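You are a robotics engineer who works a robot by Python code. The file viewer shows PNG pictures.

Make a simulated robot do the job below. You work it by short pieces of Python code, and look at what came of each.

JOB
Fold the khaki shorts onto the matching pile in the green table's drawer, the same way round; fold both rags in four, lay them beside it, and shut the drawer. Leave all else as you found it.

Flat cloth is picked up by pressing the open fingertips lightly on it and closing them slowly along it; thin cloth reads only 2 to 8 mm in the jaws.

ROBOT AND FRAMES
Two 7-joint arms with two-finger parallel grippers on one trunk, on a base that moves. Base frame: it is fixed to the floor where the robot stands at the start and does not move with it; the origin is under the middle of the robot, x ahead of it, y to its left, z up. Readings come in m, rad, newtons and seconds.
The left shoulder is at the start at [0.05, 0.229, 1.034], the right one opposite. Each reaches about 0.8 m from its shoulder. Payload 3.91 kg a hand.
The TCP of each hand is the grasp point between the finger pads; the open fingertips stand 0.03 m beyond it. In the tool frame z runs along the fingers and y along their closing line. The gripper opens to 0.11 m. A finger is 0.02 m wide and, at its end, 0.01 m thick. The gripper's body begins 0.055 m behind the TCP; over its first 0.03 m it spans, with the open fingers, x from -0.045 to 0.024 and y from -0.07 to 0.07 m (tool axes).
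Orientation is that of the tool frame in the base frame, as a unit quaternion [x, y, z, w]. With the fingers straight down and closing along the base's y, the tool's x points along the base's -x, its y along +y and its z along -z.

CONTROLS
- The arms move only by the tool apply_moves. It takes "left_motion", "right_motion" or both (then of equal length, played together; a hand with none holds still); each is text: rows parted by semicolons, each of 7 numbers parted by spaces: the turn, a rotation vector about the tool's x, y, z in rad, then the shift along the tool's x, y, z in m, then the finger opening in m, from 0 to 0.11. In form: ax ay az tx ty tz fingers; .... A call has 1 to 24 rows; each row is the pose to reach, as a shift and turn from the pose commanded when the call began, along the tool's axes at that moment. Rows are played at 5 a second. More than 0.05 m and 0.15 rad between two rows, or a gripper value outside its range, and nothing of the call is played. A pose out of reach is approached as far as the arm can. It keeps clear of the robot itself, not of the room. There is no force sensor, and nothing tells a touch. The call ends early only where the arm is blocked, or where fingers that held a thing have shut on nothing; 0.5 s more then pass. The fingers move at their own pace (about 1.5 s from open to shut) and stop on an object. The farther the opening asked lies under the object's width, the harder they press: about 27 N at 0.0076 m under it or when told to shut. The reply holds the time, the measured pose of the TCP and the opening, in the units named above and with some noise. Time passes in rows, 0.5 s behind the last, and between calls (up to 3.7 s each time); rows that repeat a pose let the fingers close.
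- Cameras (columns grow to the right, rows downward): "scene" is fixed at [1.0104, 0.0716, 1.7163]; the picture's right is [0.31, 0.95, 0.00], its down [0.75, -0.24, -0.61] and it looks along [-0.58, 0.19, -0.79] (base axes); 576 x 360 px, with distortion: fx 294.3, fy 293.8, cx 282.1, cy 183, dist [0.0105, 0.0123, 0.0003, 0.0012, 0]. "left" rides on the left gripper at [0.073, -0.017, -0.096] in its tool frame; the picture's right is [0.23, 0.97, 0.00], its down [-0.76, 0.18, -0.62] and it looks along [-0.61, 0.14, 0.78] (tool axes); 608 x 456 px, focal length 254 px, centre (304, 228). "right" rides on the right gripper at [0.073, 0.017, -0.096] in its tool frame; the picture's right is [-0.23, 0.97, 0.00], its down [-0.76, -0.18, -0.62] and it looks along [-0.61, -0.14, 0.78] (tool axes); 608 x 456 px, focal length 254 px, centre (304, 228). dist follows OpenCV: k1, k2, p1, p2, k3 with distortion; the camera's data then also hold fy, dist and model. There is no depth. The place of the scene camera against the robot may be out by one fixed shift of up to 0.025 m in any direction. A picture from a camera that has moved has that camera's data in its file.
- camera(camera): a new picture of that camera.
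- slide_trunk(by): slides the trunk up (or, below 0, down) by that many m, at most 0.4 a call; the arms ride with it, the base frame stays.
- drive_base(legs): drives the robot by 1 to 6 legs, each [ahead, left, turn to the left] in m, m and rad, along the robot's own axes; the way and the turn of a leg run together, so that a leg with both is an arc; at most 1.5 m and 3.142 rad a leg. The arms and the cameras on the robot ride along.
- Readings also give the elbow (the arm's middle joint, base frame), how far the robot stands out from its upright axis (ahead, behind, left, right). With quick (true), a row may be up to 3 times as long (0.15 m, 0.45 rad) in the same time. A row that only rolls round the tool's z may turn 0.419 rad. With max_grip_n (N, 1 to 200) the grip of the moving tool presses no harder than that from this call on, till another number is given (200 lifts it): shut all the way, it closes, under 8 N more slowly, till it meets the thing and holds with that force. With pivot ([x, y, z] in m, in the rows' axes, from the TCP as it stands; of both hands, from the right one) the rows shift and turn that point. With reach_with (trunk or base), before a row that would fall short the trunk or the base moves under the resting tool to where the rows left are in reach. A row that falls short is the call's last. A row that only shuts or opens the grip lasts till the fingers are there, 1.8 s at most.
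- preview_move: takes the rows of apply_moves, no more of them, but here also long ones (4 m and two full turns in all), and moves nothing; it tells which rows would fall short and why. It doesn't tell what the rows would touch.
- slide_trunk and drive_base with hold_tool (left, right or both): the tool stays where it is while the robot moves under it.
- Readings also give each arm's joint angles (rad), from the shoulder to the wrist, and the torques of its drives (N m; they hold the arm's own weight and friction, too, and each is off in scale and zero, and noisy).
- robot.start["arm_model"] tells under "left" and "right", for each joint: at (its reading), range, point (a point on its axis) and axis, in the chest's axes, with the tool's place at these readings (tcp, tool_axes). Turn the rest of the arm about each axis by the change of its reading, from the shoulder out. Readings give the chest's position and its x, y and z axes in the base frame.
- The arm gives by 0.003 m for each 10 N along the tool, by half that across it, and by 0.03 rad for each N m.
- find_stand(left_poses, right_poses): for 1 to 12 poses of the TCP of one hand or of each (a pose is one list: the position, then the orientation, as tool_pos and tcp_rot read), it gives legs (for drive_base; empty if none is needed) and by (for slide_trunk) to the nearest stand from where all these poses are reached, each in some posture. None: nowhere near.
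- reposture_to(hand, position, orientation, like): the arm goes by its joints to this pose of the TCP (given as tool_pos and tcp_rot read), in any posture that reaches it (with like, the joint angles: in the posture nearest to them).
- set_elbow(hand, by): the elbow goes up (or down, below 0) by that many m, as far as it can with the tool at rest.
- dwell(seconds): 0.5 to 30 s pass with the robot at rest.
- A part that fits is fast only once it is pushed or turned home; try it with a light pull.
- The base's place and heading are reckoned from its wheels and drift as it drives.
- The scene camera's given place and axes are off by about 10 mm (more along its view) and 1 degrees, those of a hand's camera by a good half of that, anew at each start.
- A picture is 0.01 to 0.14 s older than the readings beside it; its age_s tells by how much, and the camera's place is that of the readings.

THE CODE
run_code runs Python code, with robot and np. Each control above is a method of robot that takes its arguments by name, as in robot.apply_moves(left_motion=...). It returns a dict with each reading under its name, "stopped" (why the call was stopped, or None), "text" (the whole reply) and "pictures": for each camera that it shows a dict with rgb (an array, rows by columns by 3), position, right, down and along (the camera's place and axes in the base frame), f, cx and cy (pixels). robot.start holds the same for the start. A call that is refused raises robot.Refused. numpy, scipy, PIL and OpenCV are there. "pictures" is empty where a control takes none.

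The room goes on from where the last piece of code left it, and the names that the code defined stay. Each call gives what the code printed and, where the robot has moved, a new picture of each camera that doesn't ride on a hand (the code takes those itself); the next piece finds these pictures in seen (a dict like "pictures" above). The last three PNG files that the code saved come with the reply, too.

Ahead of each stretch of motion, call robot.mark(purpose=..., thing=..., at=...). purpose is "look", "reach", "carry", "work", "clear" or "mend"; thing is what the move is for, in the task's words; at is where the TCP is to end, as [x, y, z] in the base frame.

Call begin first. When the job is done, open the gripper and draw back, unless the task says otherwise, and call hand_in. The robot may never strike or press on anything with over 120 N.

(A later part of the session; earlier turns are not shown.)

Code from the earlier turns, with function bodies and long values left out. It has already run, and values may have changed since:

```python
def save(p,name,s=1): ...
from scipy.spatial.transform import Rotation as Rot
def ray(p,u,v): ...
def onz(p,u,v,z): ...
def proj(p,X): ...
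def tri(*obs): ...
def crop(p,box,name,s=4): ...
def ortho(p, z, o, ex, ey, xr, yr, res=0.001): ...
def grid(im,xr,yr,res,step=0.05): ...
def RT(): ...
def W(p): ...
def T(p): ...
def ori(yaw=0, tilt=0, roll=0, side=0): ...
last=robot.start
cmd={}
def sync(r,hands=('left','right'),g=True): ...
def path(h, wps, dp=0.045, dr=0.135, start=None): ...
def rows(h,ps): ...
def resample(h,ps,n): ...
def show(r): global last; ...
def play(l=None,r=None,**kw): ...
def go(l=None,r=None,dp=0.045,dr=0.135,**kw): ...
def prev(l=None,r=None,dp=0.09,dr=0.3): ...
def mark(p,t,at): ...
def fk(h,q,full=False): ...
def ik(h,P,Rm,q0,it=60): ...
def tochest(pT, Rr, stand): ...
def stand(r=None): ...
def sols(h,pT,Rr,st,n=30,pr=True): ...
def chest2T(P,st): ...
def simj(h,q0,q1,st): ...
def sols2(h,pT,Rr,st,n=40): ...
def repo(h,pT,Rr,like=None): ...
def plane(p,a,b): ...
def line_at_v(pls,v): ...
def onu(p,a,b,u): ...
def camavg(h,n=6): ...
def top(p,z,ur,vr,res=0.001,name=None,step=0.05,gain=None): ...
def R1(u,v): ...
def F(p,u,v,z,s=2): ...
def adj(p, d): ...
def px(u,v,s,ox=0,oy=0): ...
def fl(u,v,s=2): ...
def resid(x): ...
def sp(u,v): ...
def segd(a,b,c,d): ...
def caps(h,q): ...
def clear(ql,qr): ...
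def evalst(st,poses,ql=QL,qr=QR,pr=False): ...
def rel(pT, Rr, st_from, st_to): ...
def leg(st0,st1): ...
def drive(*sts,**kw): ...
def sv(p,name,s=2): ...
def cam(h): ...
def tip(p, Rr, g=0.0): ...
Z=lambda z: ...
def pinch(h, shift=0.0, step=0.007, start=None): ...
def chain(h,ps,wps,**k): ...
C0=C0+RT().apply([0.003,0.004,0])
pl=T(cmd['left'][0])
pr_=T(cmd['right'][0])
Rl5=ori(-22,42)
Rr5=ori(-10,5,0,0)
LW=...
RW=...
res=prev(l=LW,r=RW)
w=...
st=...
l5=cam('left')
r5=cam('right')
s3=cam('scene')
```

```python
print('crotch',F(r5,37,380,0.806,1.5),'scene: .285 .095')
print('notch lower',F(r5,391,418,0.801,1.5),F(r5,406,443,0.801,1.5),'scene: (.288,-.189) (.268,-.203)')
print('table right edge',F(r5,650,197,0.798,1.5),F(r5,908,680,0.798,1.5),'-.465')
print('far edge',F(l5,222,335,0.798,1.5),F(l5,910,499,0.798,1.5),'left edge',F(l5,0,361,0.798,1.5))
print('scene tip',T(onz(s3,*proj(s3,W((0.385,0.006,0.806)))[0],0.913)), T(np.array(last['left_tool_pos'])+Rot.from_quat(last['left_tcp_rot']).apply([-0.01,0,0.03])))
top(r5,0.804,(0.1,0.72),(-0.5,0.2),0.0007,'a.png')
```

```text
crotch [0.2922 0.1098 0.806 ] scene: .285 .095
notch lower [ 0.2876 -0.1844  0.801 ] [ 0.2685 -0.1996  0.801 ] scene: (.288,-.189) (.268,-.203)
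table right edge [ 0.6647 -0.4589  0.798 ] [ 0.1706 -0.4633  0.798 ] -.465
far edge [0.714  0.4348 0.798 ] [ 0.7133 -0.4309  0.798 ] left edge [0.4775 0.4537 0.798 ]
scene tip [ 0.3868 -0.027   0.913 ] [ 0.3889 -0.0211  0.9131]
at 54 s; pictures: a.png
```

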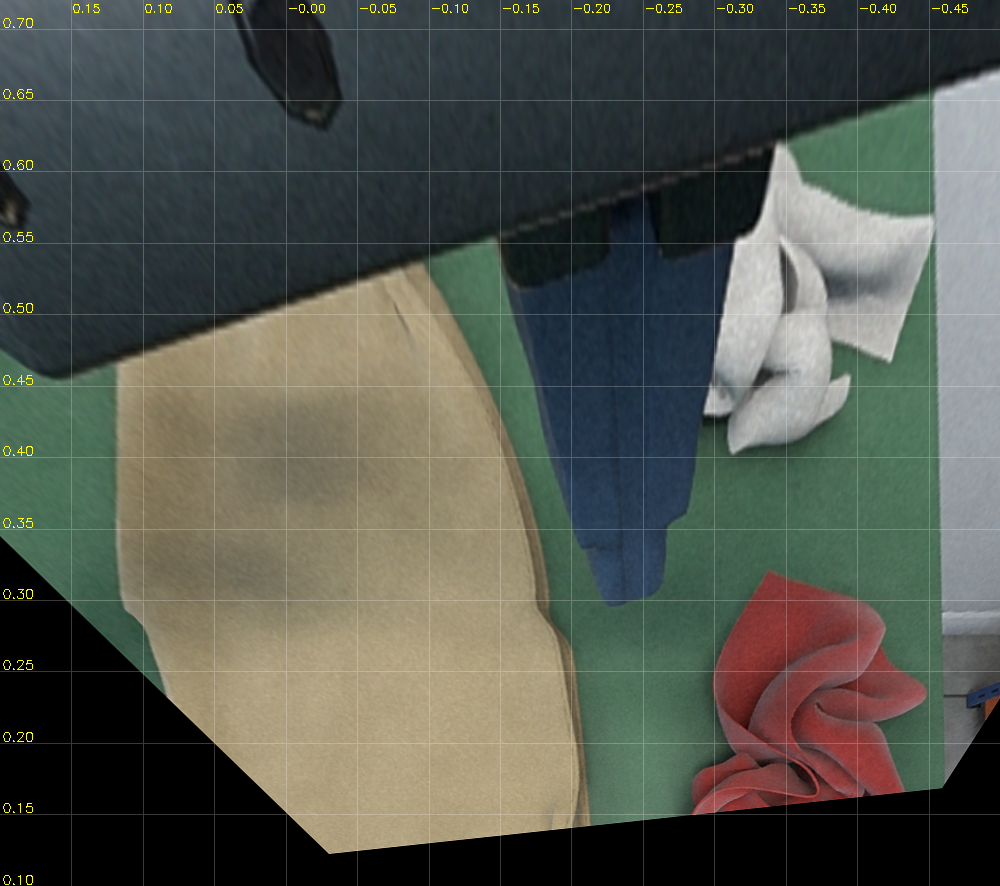

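```python
C0=C0+RT().apply([0,0.004,0])
R90=ori(0,0,90)
gl=np.array([0.322,0.072,0]);gr=np.array([0.322,-0.158,0])
LW=[((0.335,0.07,0.92),ori(0,12,45),0.05,6),(gl+Z(0.86),R90,0.06,6),(gl+Z(0.838),R90,0.06,1),(gl+Z(0.829),R90,0.06,2)]
RW=[((0.28,-0.21,0.93),ori(0,4,45),0.05,6),(gr+Z(0.86),R90,0.06,6),(gr+Z(0.838),R90,0.06,1),(gr+Z(0.830),R90,0.06,2)]
res=prev(l=LW,r=RW)
print(len(path('left',LW,dr=0.145)),len(path('right',RW,dr=0.145)))
if 'every row' in res['text']:
    r=go(l=LW,r=RW,dr=0.145)
    l5=cam('left');r5=cam('right');sv(l5,'l.png',1.5);sv(r5,'r.png',1.5)
```

```text
every row is in reach
17 17
t 58.1 stopped None base [0.3133, 0.0931, 0.274] chest z 1.034
 left T[0.3225 0.0718 0.8319] err [ 0.0005 -0.0002  0.0029] rot err 0.005 g 0.0603 q [ 1.48  0.3  -1.42  1.01  1.43 -1.62 -0.87] elb [0.08 0.25 1.01]
 right T[ 0.3221 -0.1583  0.8317] err [ 0.0001 -0.0003  0.0017] rot err 0.002 g 0.0599 q [ 1.6   0.25 -1.69  0.97 -1.48  1.5  -0.87] elb [ 0.08 -0.34  1.04]
at 58 s; pictures: scene, l.png, r.png
```

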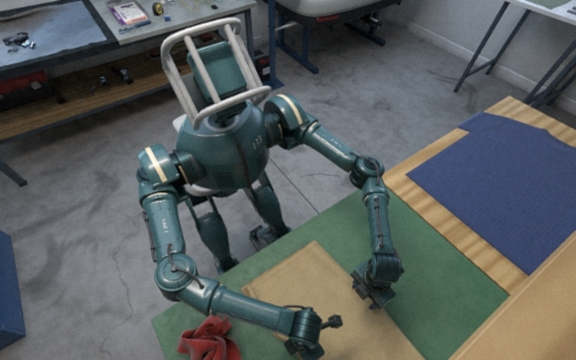

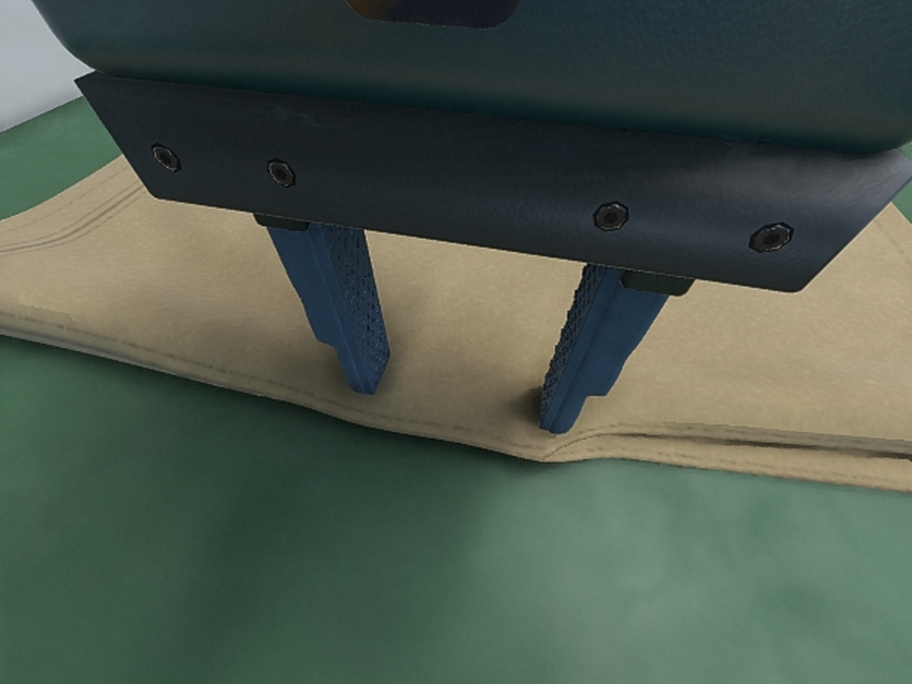

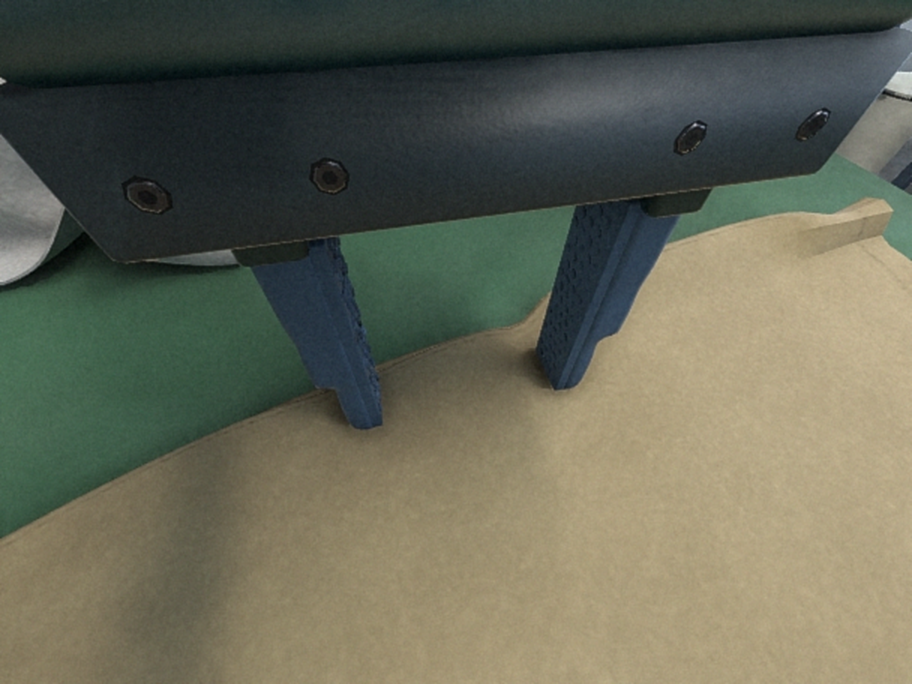

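```python
mark('work','khaki shorts',(0.322,0.07,0.88))
a=pinch('left',0,0.008);b=pinch('right',0,0.008,start=(cmd['right'][0]-[0,0,0.0007],cmd['right'][1],0.06))
a=chain('left',a,[(gl+Z(0.88),None,0.0,3)]);b=chain('right',b,[(gr+Z(0.88),None,0.0,3)])
r=play(a,b)
l5=cam('left');r5=cam('right');sv(l5,'l.png',1.5);sv(r5,'r.png',1.5);s3=cam('scene');crop(s3,(200,200,480,360),'c.png',4)
```

```text
t 67.2 stopped None base [0.3133, 0.0931, 0.274] chest z 1.033
 left T[0.3216 0.0711 0.8797] err [-0.0004 -0.0009 -0.0003] rot err 0.003 g 0.0063 q [ 1.57  0.3  -1.42  1.01  1.48 -1.7  -0.86] elb [0.08 0.25 1.03]
 right T[ 0.3216 -0.1579  0.8797] err [-0.0004  0.0001 -0.0003] rot err 0.004 g 0.0078 q [ 1.68  0.26 -1.66  0.97 -1.45  1.58 -0.86] elb [ 0.08 -0.34  1.06]
at 67 s; pictures: scene, l.png, r.png, c.png
```

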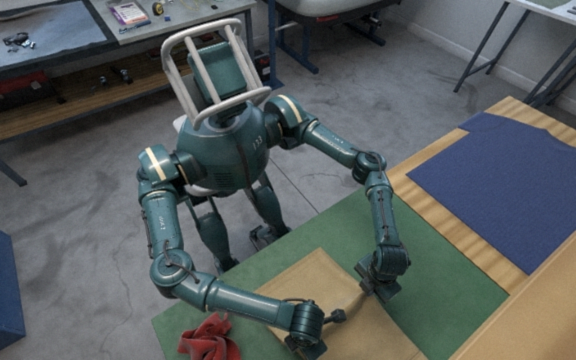

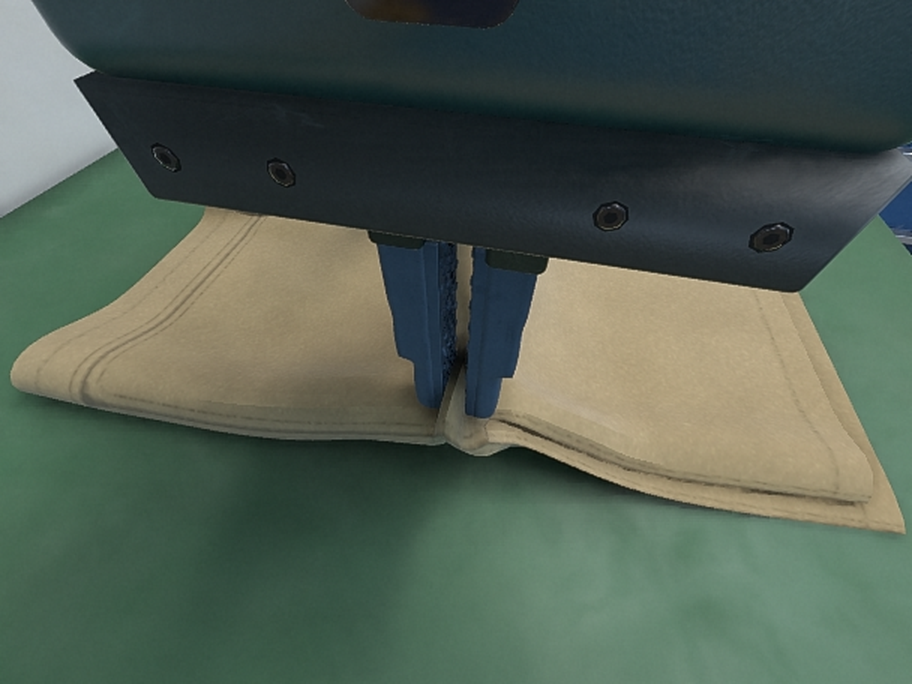

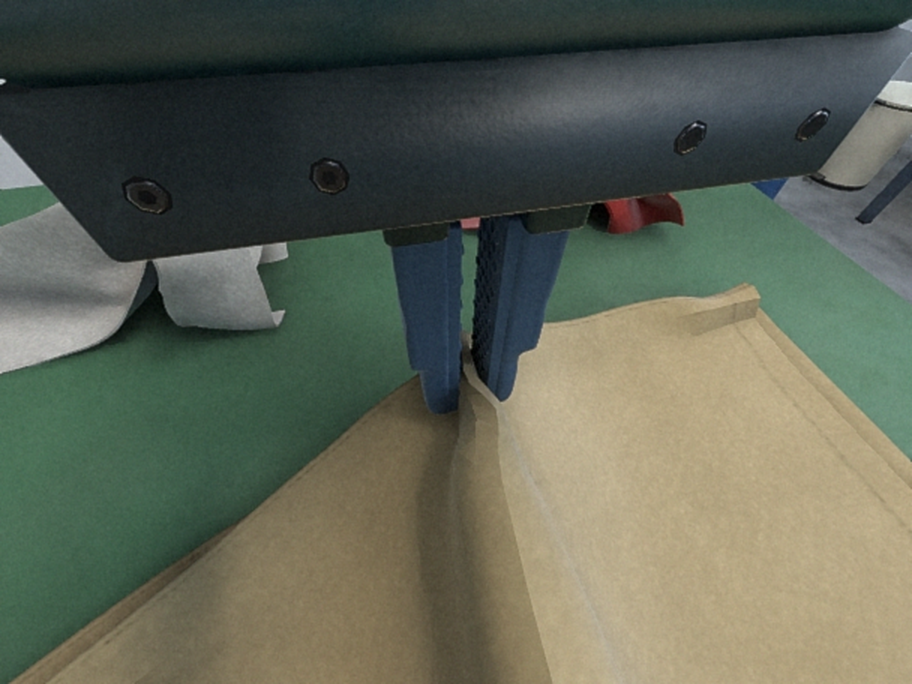

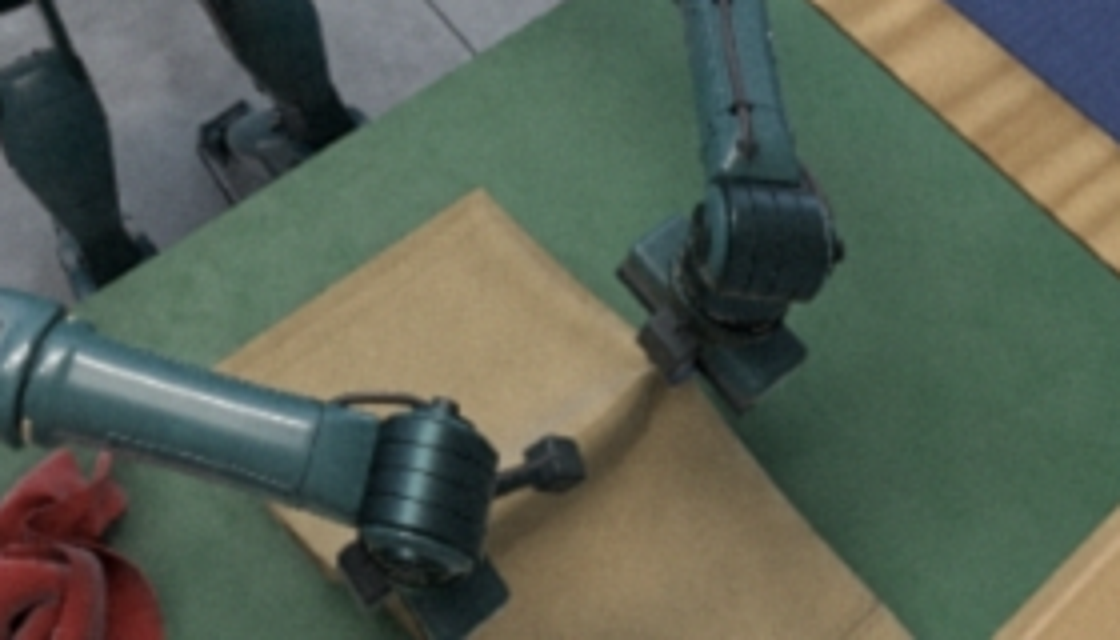

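```python
R90a=ori(0,6,90)
LW=[((0.325,0.073,1.05),R90a,None)];RW=[((0.325,-0.159,1.05),R90a,None)]
res=prev(l=LW,r=RW)
if 'every row' in res['text']:
    mark('work','khaki shorts',LW[0][0])
    r=go(l=LW,r=RW,dp=0.03)
    l5=cam('left');r5=cam('right');sv(l5,'l.png',1.5);sv(r5,'r.png',1.5);s3=cam('scene');crop(s3,(200,200,480,360),'c.png',4)
```

```text
every row is in reach
t 69.1 stopped None base [0.3133, 0.0931, 0.274] chest z 1.033
 left T[0.3251 0.0722 1.0506] err [ 0.0001 -0.0008  0.0006] rot err 0.001 g 0.0063 q [ 1.85  0.21 -1.33  0.83  1.52 -1.89 -0.94] elb [0.07 0.23 1.12]
 right T[ 0.3254 -0.159   1.0505] err [ 0.0004 -0.      0.0005] rot err 0.007 g 0.0078 q [ 1.94  0.17 -1.57  0.77 -1.41  1.79 -0.96] elb [ 0.06 -0.31  1.15]
at 70 s; pictures: scene, l.png, r.png, c.png
```

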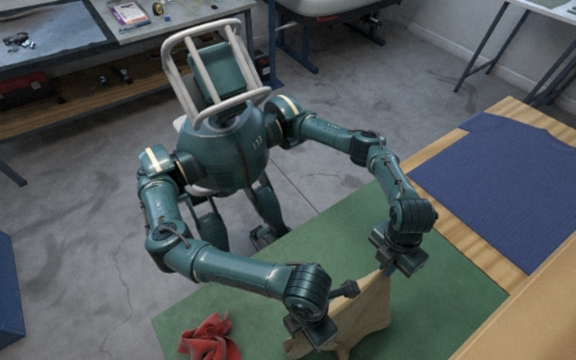

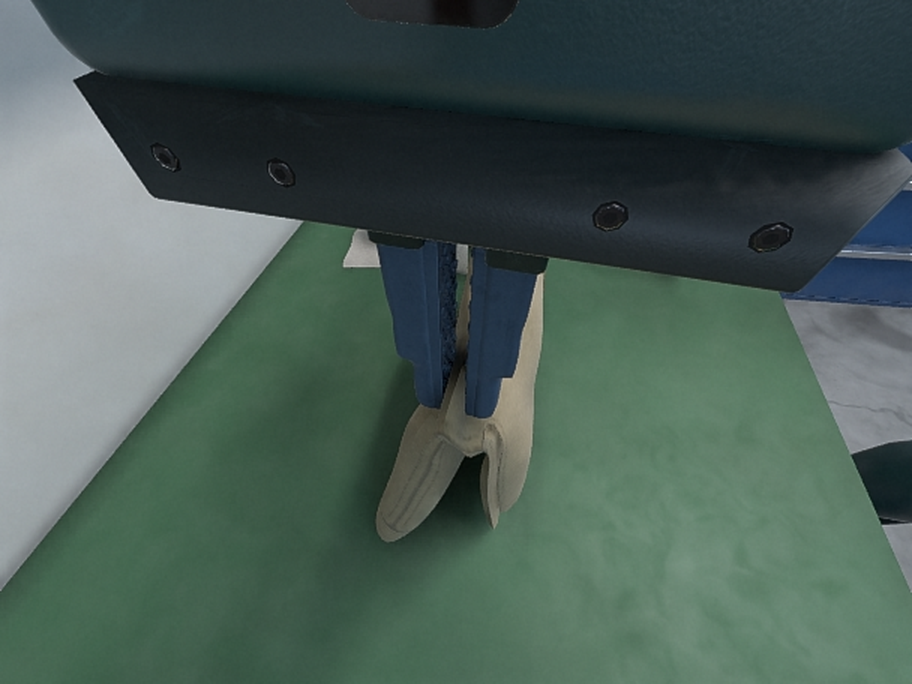

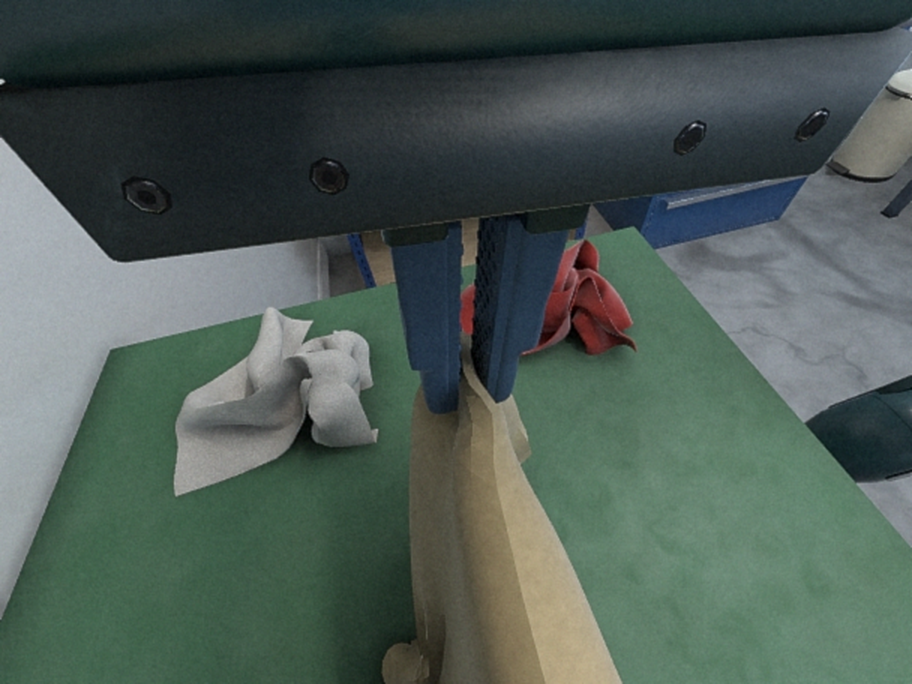

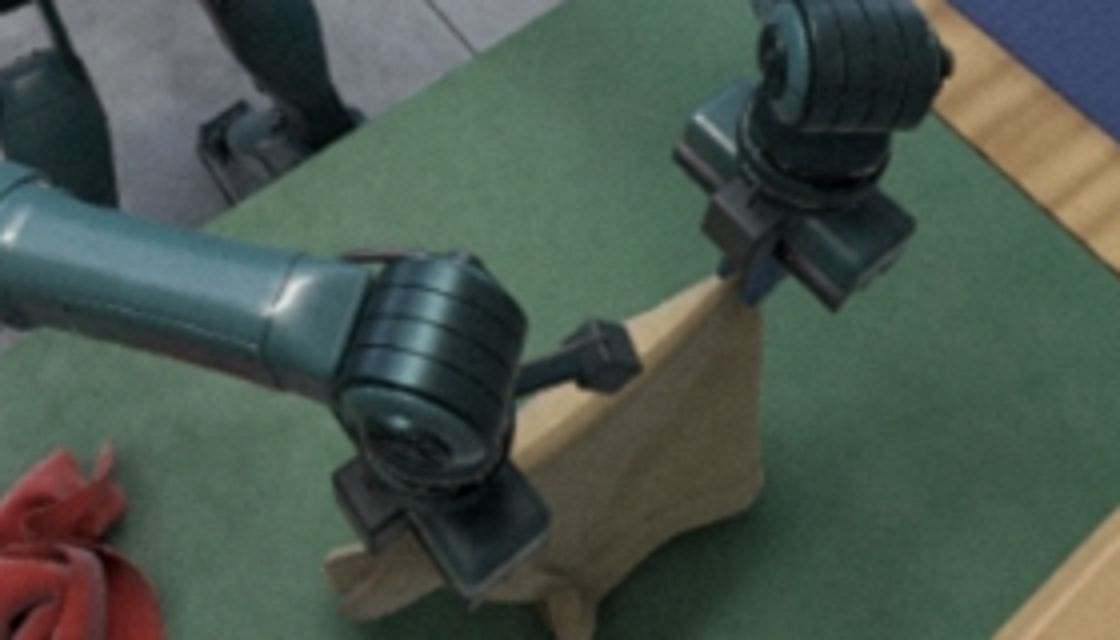

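```python
def both(seq,vl=0.073,vr=-0.159,roll=90):
    LW=[];RW=[]
    for s in seq:
        u,z,t=s[:3];Rr=ori(0,t,roll);off=(RT().inv()*Rr).apply([0,0,0.03])
        LW.append((np.array([u,vl,z])-off,Rr,None)+tuple(s[3:]));RW.append((np.array([u,vr,z])-off,Rr,None)+tuple(s[3:]))
    return LW,RW
LW,RW=both([(0.295,1.008,8,2),(0.255,0.975,12,2),(0.19,0.918,18,4),(0.145,0.875,22,3)])
res=prev(l=LW,r=RW)
if 'every row' in res['text']:
    mark('work','khaki shorts',(0.03,0.073,0.84))
    r=go(l=LW,r=RW)
    s=stand();r=drive((s[0]-0.085,s[1],s[2]))
    l5=cam('left');r5=cam('right');sv(l5,'l.png',1.5);sv(r5,'r.png',1.5);s3=cam('scene');top(s3,0.81,(-0.1,0.5),(-0.4,0.3),0.0008,'c.png')
```

```text
every row is in reach
t 75.1 stopped None base [0.3133, 0.0931, 0.274] chest z 1.033
 left T[0.1339 0.0725 0.9036] err [ 0.0001 -0.0005  0.0008] rot err 0.002 g 0.0063 q [ 1.66  0.72 -1.5   2.22  1.32 -1.61 -0.08] elb [0.03 0.37 1.06]
 right T[ 0.1339 -0.1587  0.9028] err [ 0.0002  0.0003 -0.    ] rot err 0.009 g 0.0074 q [ 1.86  0.68 -1.7   2.2  -1.74  1.45 -0.04] elb [ 0.02 -0.46  1.1 ]
t 76.5 stopped None base [0.2335, 0.0718, 0.279] chest z 1.033
 left T[0.0506 0.0721 0.9032] err [0. 0. 0.] rot err 0.000 g 0.0063 q [ 1.66  0.72 -1.5   2.22  1.32 -1.61 -0.08] elb [-0.06  0.37  1.06]
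 right T[ 0.0508 -0.1591  0.9032] err [0. 0. 0.] rot err 0.000 g 0.0074 q [ 1.86  0.68 -1.7   2.2  -1.74  1.45 -0.04] elb [-0.06 -0.46  1.1 ]
stand [-0.355 -0.047 -0.614  1.033]
at 76 s; pictures: scene, l.png, r.png, c.png
```

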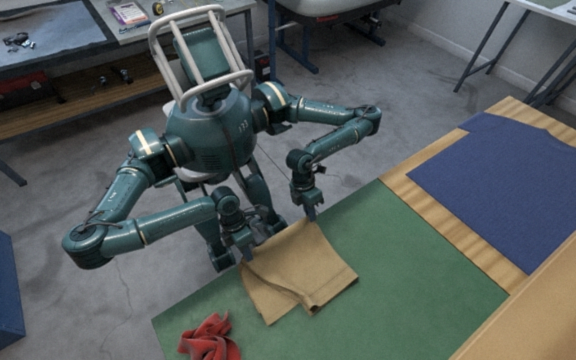

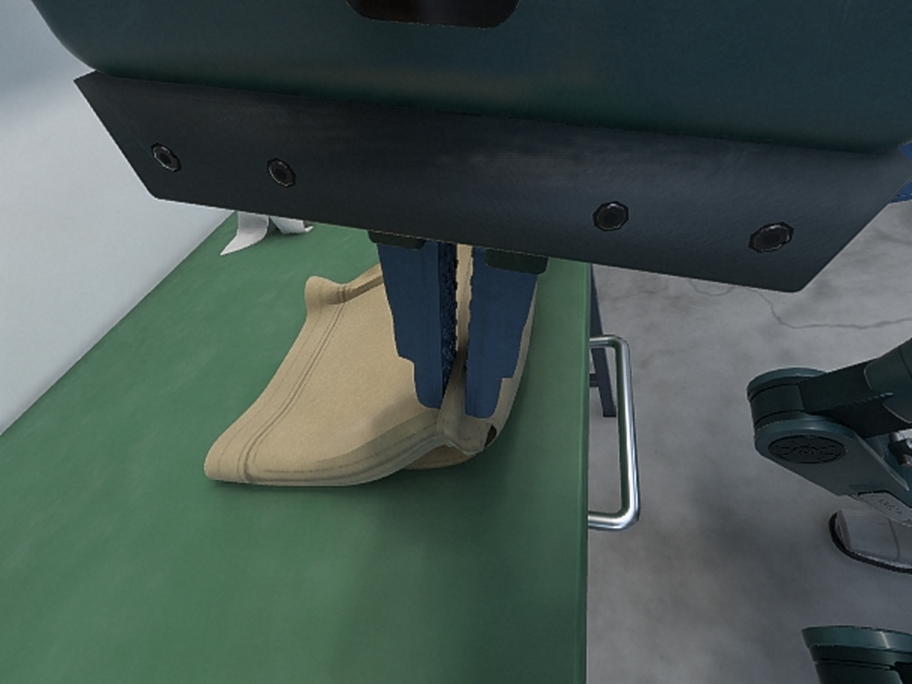

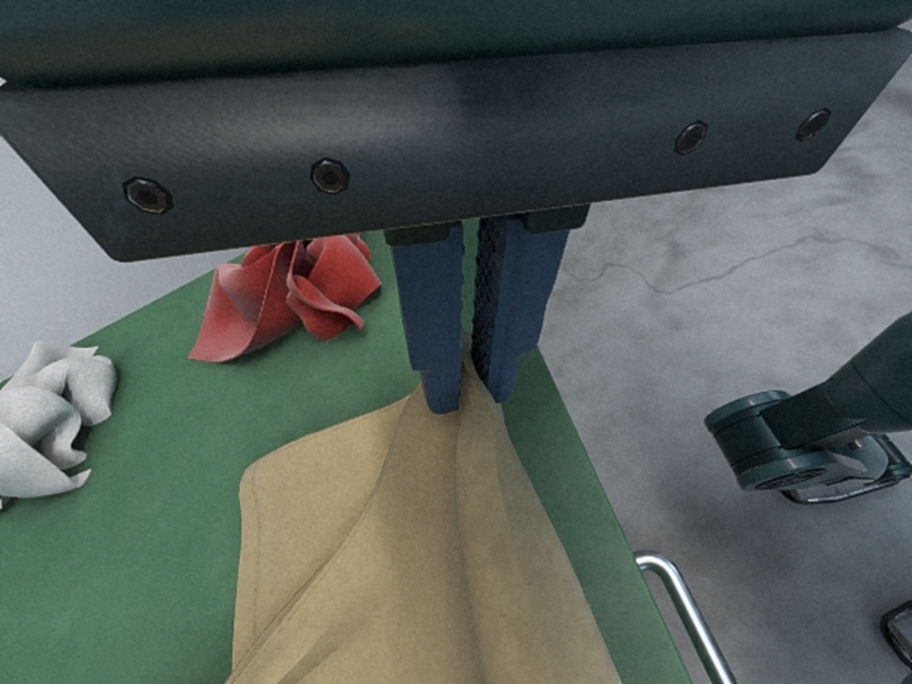

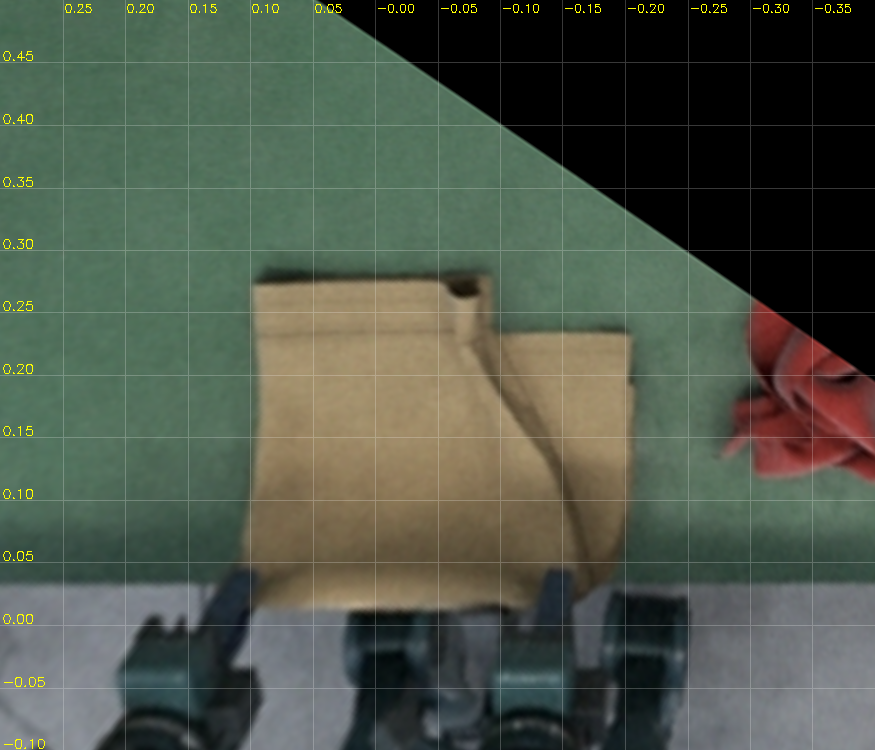

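```python
LW,RW=both([(0.048,0.845,28,2),(0.040,0.816,34,3)],0.0725,-0.159)
res=prev(l=LW,r=RW)
if 'every row' in res['text']:
    mark('work','khaki shorts',LW[-1][0])
    r=go(l=LW,r=RW)
    l5=cam('left');r5=cam('right');sv(l5,'l.png',1.5);sv(r5,'r.png',1.5);s3=cam('scene');top(s3,0.81,(-0.1,0.5),(-0.4,0.3),0.0008,'c.png')
```

```text
every row is in reach
t 77.8 stopped None base [0.2331, 0.0716, 0.279] chest z 1.033
 left T[0.0223 0.0722 0.8427] err [-0.001  -0.0003  0.0018] rot err 0.005 g 0.0063 q [ 1.52  0.73 -1.67  2.44  0.86 -1.6   0.16] elb [-0.06  0.37  1.02]
 right T[ 0.0222 -0.1583  0.841 ] err [-0.001   0.0007  0.0001] rot err 0.005 g 0.0074 q [ 1.73  0.64 -1.86  2.41 -2.22  1.48  0.27] elb [-0.05 -0.45  1.07]
at 78 s; pictures: scene, l.png, r.png, c.png
```

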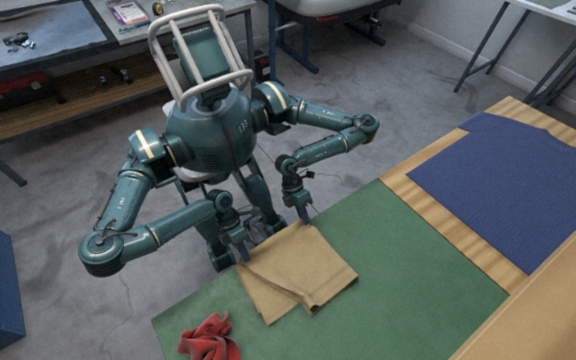

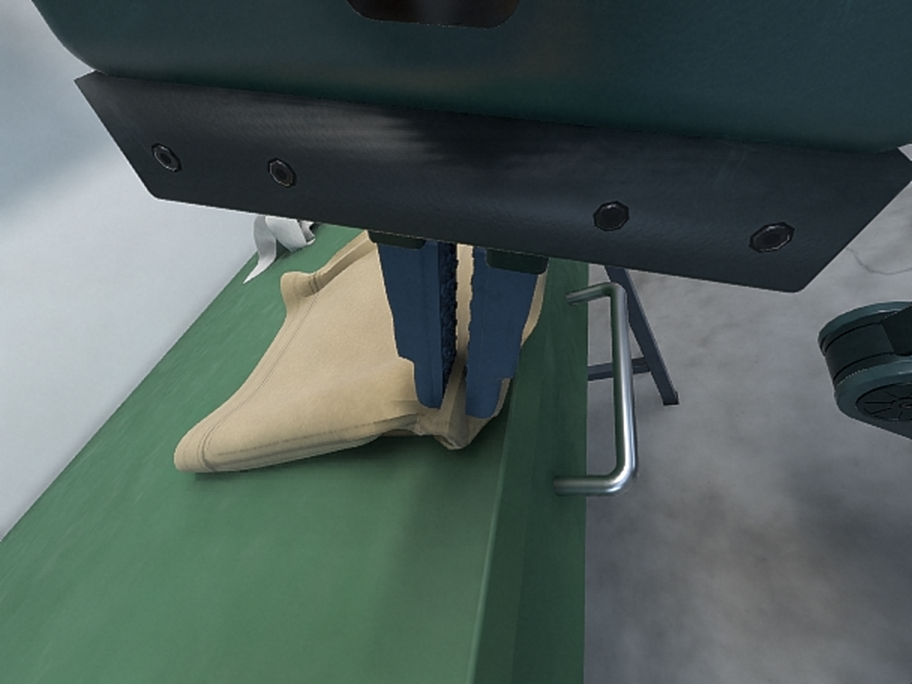

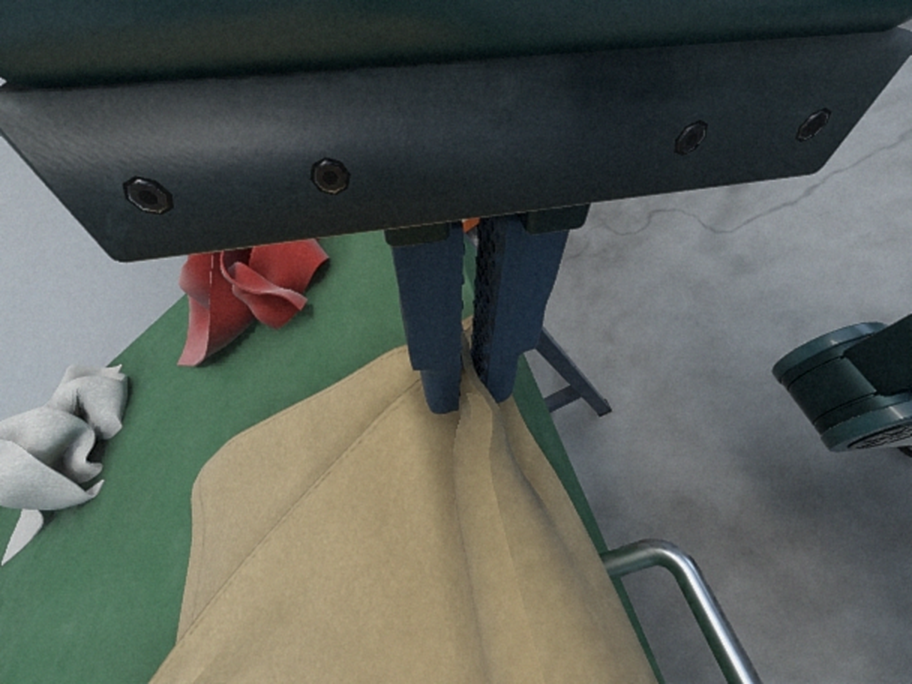

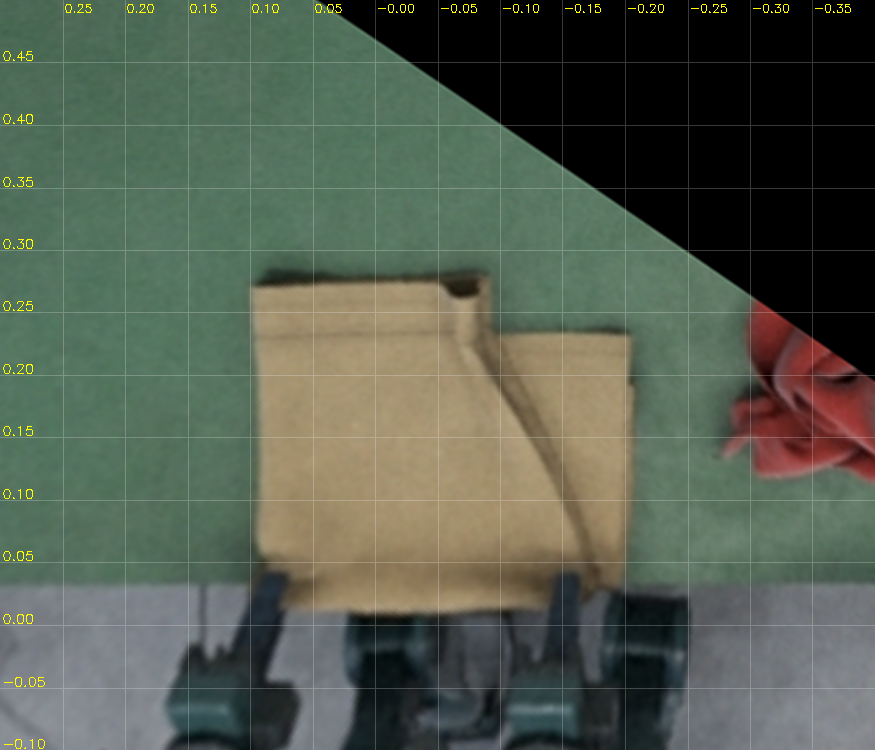

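```python
pl=T(cmd['left'][0]);ax=(RT().inv()*cmd['left'][1]).apply([0,0,1])
Rb=ori(0,12,90)
LW=[(pl+[-0.003,0,0.003],None,0.04,3),(pl-0.05*ax+[-0.003,0,0.012],None,0.04,2),((0.10,0.04,0.905),ori(0,22,90),0.02,3),(tip((0.247,-0.030,0.835),Rb),Rb,0.0,4),(tip((0.247,-0.040,0.817),Rb),None,None,1),(tip((0.247,-0.075,0.813),Rb),None,None,3),(tip((0.247,-0.097,0.806),Rb),None,None,2),(tip((0.247,-0.115,0.812),Rb),None,None,1),((0.22,0.03,0.92),ori(-10,35,90),0.04,4)]
res=prev(l=LW)
for s in ((-0.68,-0.08,0,1.033),(-0.68,-0.08,0,0.99)):
    rp=(T(cmd['right'][0]),cmd['right'][1])
    evalst(s,[(((-0.1,0.03,0.9),ori(-10,35,90)),rp),(((-0.09,0.05,0.78),ori(-25,65,90)),rp),(((-0.06,0.03,0.71),ori(-30,82,90)),rp),(((0.015,-0.008,0.699),ori(-30,82,90)),rp),(((-0.2,-0.008,0.699),ori(-30,82,90)),rp),(((-0.365,-0.008,0.699),ori(-30,82,90)),rp)],np.array([1.5,0.7,-1.5,1.6,1.0,-1.2,-0.3]),np.array([1.6,0.3,-1.6,1.0,-1.7,1.3,-0.7]),True)
if 'every row' in res['text']:
    mark('clear','khaki shorts',LW[1][0])
    r=go(l=LW,dp=0.049)
    l5=cam('left');r5=cam('right');sv(l5,'l.png',1.5);sv(r5,'r.png',1.5);s3=cam('scene');top(s3,0.81,(-0.1,0.5),(-0.4,0.3),0.0008,'c.png')
```

```text
left hand would fall short: row 5 (row 5: joint 4 at its end (1 is at the shoulder); short by 0.019 m and 0.0 rad; another posture of the arm reaches the last pose; with reach_with the robot looks for a place from which the rows are in reach)
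[ 1.59  0.59 -1.52  1.69  1.09 -1.26 -0.58] [ 1.56  0.17 -1.69  0.89 -1.94  1.04 -0.71] err 0.000 0.000 arm 0.087 torso 0.244
[ 1.11  0.79 -1.52  1.75  0.11 -0.57 -0.3 ] [ 1.56  0.17 -1.69  0.89 -1.94  1.04 -0.71] err 0.000 0.000 arm 0.135 torso 0.244
[ 0.52  0.46 -0.84  1.33 -0.87 -0.05 -0.01] [ 1.56  0.17 -1.69  0.89 -1.94  1.04 -0.71] err 0.000 0.000 arm 0.170 torso 0.208
[ 0.66  0.1  -0.53  0.82 -0.99  0.21 -0.22] [ 1.56  0.17 -1.69  0.89 -1.94  1.04 -0.71] err 0.000 0.000 arm 0.138 torso 0.154
[ 0.29  0.63 -1.01  1.79 -0.98 -0.41  0.05] [ 1.56  0.17 -1.69  0.89 -1.94  1.04 -0.71] err 0.000 0.000 arm 0.204 torso 0.152
[-0.13  0.77 -1.06  2.13 -1.35 -0.62  0.11] [ 1.56  0.17 -1.69  0.89 -1.94  1.04 -0.71] err 0.000 0.000 arm 0.312 torso 0.025
[ 1.66  0.59 -1.48  1.67  1.17 -1.33 -0.62] [ 1.63  0.17 -1.66  0.9  -1.9   1.11 -0.74] err 0.000 0.000 arm 0.086 torso 0.244
[ 1.2   0.83 -1.52  1.82  0.26 -0.62 -0.38] [ 1.63  0.17 -1.66  0.9  -1.9   1.11 -0.74] err 0.000 0.000 arm 0.135 torso 0.244
[ 0.67  0.59 -1.03  1.47 -0.61 -0.19 -0.07] [ 1.63  0.17 -1.66  0.9  -1.9   1.11 -0.74] err 0.000 0.000 arm 0.170 torso 0.243
[ 0.77  0.28 -0.91  1.01 -0.71  0.   -0.12] [ 1.63  0.17 -1.66  0.9  -1.9   1.11 -0.74] err 0.000 0.000 arm 0.138 torso 0.204
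[ 0.4   0.7  -1.09  1.93 -0.76 -0.51 -0.08] [ 1.63  0.17 -1.66  0.9  -1.9   1.11 -0.74] err 0.000 0.000 arm 0.204 torso 0.157
[-0.02  0.84 -1.14  2.28 -1.16 -0.73 -0.04] [ 1.63  0.17 -1.66  0.9  -1.9   1.11 -0.74] err 0.000 0.000 arm 0.312 torso 0.025
at 78 s; pictures: scene
```

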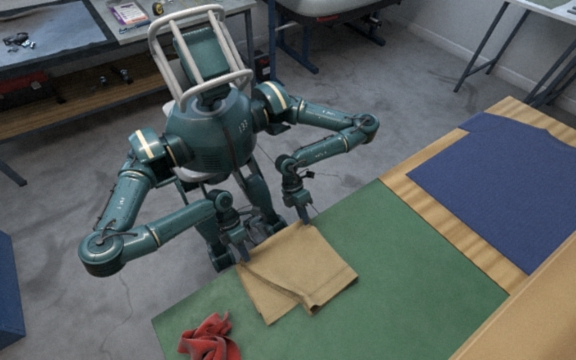

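```python
LW=[(pl+[-0.003,0,0.003],None,0.04,3),(pl+[-0.003,0.045,0.02],ori(0,30,90),0.04,2),((0.07,0.09,0.90),ori(0,22,90),0.03,2),(tip((0.247,-0.028,0.84),Rb),Rb,0.0,4),(tip((0.247,-0.040,0.817),Rb),None,None,1),(tip((0.247,-0.075,0.813),Rb),None,None,2),(tip((0.247,-0.097,0.806),Rb),None,None,2),(tip((0.247,-0.115,0.812),Rb),None,None,1),((0.22,0.05,0.92),ori(-10,35,90),0.04,4)]
res=prev(l=LW);print(len(path('left',LW,0.049)))
if 'every row' in res['text']:
    mark('clear','khaki shorts',LW[1][0])
    r=go(l=LW[:3],dp=0.049)
    mark('mend','khaki shorts',LW[6][0])
    r=go(l=LW[3:],dp=0.049)
    l5=cam('left');r5=cam('right');sv(l5,'l.png',1.5);sv(r5,'r.png',1.5);s3=cam('scene');top(s3,0.81,(-0.1,0.5),(-0.4,0.3),0.0008,'c.png')
```

```text
every row is in reach
22
t 79.9 stopped None base [0.2331, 0.0716, 0.279] chest z 1.033
 left T[0.0696 0.09   0.9006] err [-0.0004  0.      0.0006] rot err 0.002 g 0.0303 q [ 1.68  0.78 -1.54  2.18  1.32 -1.56 -0.17] elb [-0.07  0.38  1.06]
 right T[ 0.023  -0.1588  0.8411] err [-0.0002  0.0002  0.0002] rot err 0.008 g 0.0074 q [ 1.73  0.65 -1.86  2.41 -2.22  1.48  0.27] elb [-0.05 -0.45  1.07]
t 84.0 stopped None base [0.2331, 0.0717, 0.279] chest z 1.034
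 left T[0.2201 0.0489 0.9201] err [ 0.0001 -0.0011  0.0001] rot err 0.006 g 0.0396 q [ 1.68  0.57 -1.58  1.7   1.16 -1.26 -0.55] elb [-0.03  0.33  1.06]
 right T[ 0.0229 -0.1589  0.8411] err [-0.0003  0.0001  0.0002] rot err 0.008 g 0.0074 q [ 1.72  0.65 -1.87  2.41 -2.22  1.48  0.27] elb [-0.05 -0.45  1.07]
at 84 s; pictures: scene, l.png, r.png, c.png
```

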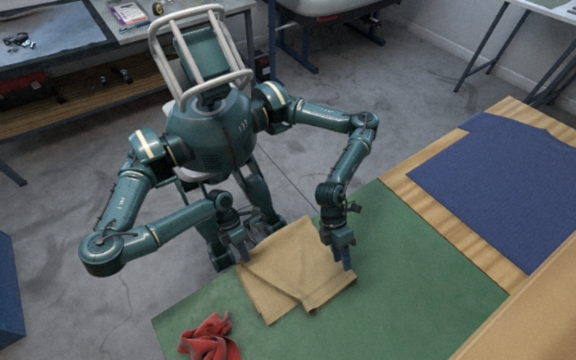

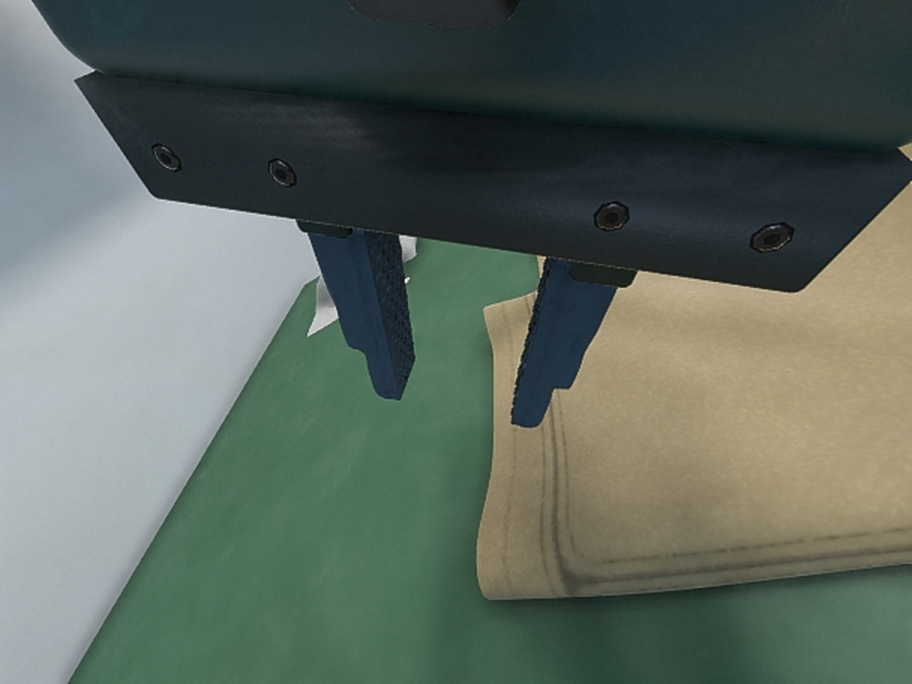

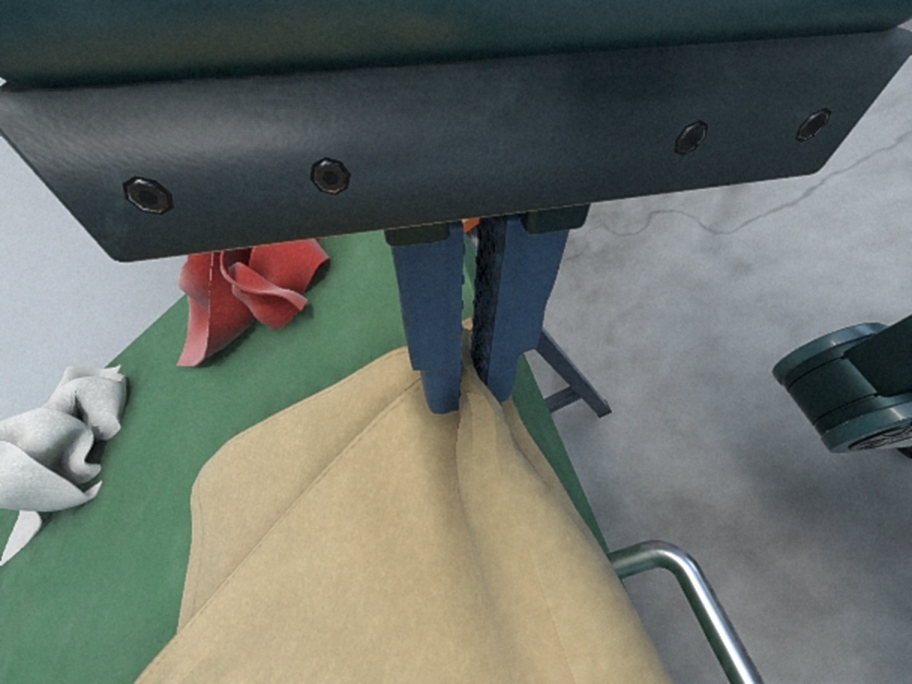

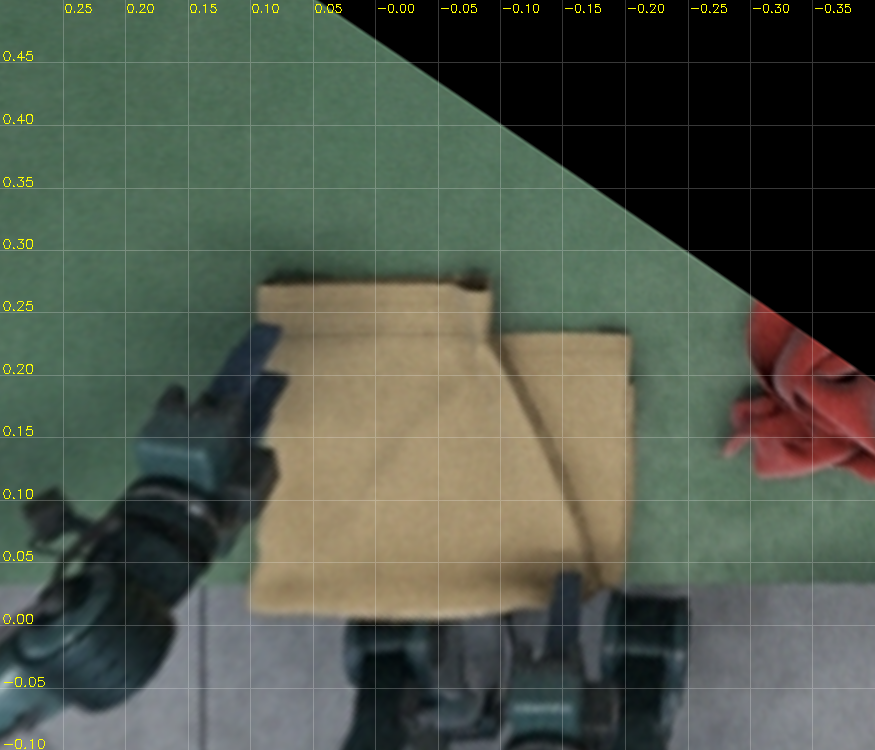

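```python
mark('reach','drawer handle',(0.015,-0.008,0.699))
r=drive((-0.69,-0.058,0),hold_tool='right')
Rh=ori(-38,82,90)
LW=[((-0.11,0.06,0.80),ori(-28,62,90),0.05),((-0.06,0.05,0.712),Rh,0.05),((0.013,-0.008,0.699),Rh,0.04),((-0.365,-0.008,0.699),Rh,None)]
res=prev(l=LW)
l5=cam('left');r5=cam('right');sv(l5,'l.png',1.5);sv(r5,'r.png',1.5)
```

```text
t 91.4 stopped None base [-0.0857, -0.038, 0.301] chest z 1.032
 left T[-0.1194  0.0462  0.9195] err [0. 0. 0.] rot err 0.000 g 0.0396 q [ 1.68  0.57 -1.58  1.69  1.16 -1.26 -0.55] elb [-0.38  0.32  1.06]
 right T[ 0.0204 -0.1556  0.841 ] err [0. 0. 0.] rot err 0.000 g 0.0074 q [ 1.58  0.19 -1.75  0.85 -1.86  1.   -0.77] elb [-0.33 -0.33  1.03]
stand [-0.692 -0.061  0.646  1.032]
every row is in reach
at 91 s; pictures: scene, l.png, r.png
```

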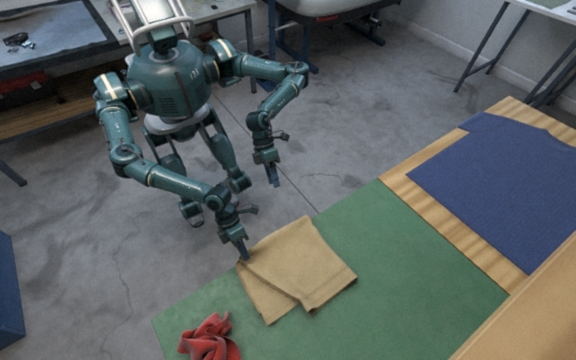

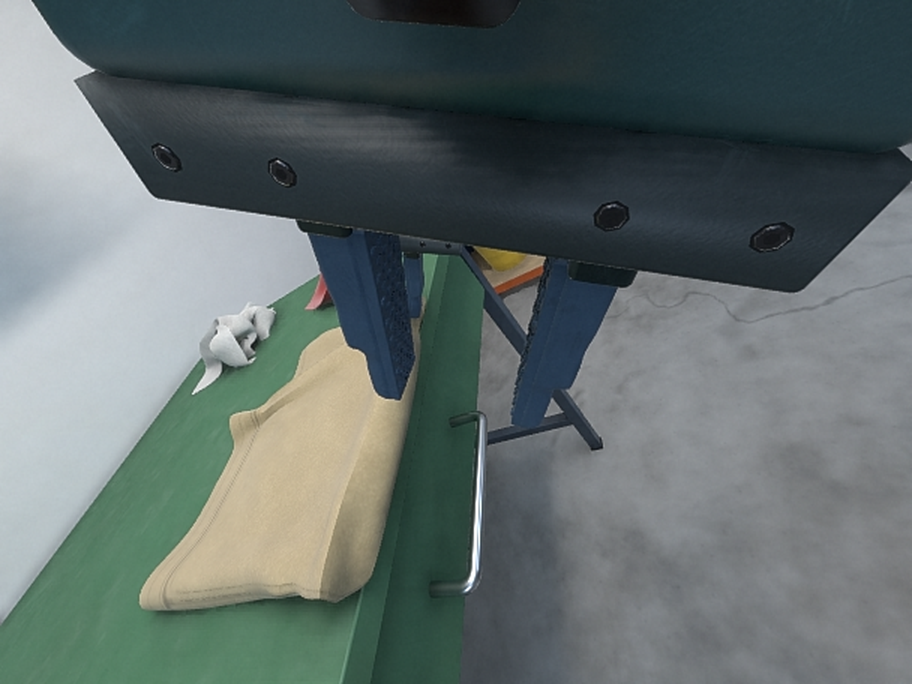

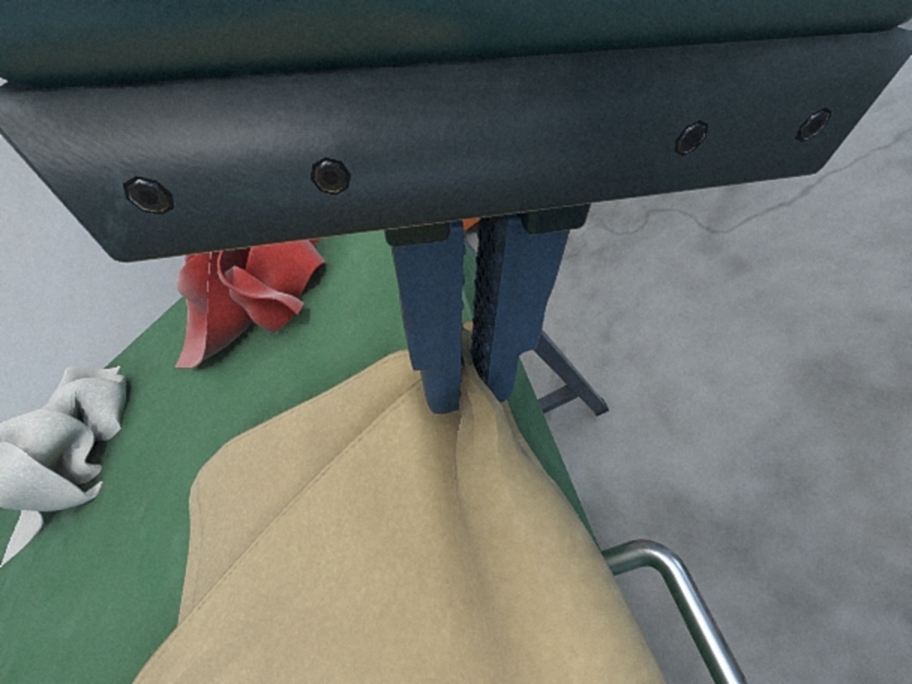

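```python
print('feet',F(l5,431,590,0.699,1.5),F(l5,452,422,0.699,1.5),'bar',F(l5,473,570,0.699,1.5),F(l5,483,430,0.699,1.5),'edge',F(l5,340,682,0.798,1.5),F(l5,361,595,0.798,1.5))
print('right cam bar',F(r5,678,570,0.699,1.5),F(r5,733,680,0.699,1.5))
r=go(l=LW[:2],dr=0.145)
l6=cam('left');sv(l6,'l.png',1.5)
```

```text
feet [0.0438 0.0648 0.699 ] [ 0.042  -0.0923  0.699 ] bar [0.0047 0.0522 0.699 ] [ 0.0018 -0.0725  0.699 ] edge [0.021  0.1269 0.798 ] [0.0198 0.0881 0.798 ]
right cam bar [ 0.0087 -0.0853  0.699 ] [ 0.0087 -0.0462  0.699 ]
t 93.9 stopped None base [-0.0857, -0.038, 0.301] chest z 1.032
 left T[-0.0601  0.0495  0.7132] err [-0.0001 -0.0005  0.0012] rot err 0.001 g 0.0507 q [ 0.64  0.47 -0.92  1.2  -0.42  0.15 -0.39] elb [-0.47  0.3   0.81]
 right T[ 0.02   -0.1554  0.8413] err [-0.0004  0.0002  0.0003] rot err 0.000 g 0.0074 q [ 1.58  0.19 -1.75  0.86 -1.86  1.   -0.77] elb [-0.33 -0.33  1.03]
at 94 s; pictures: scene, l.png
```

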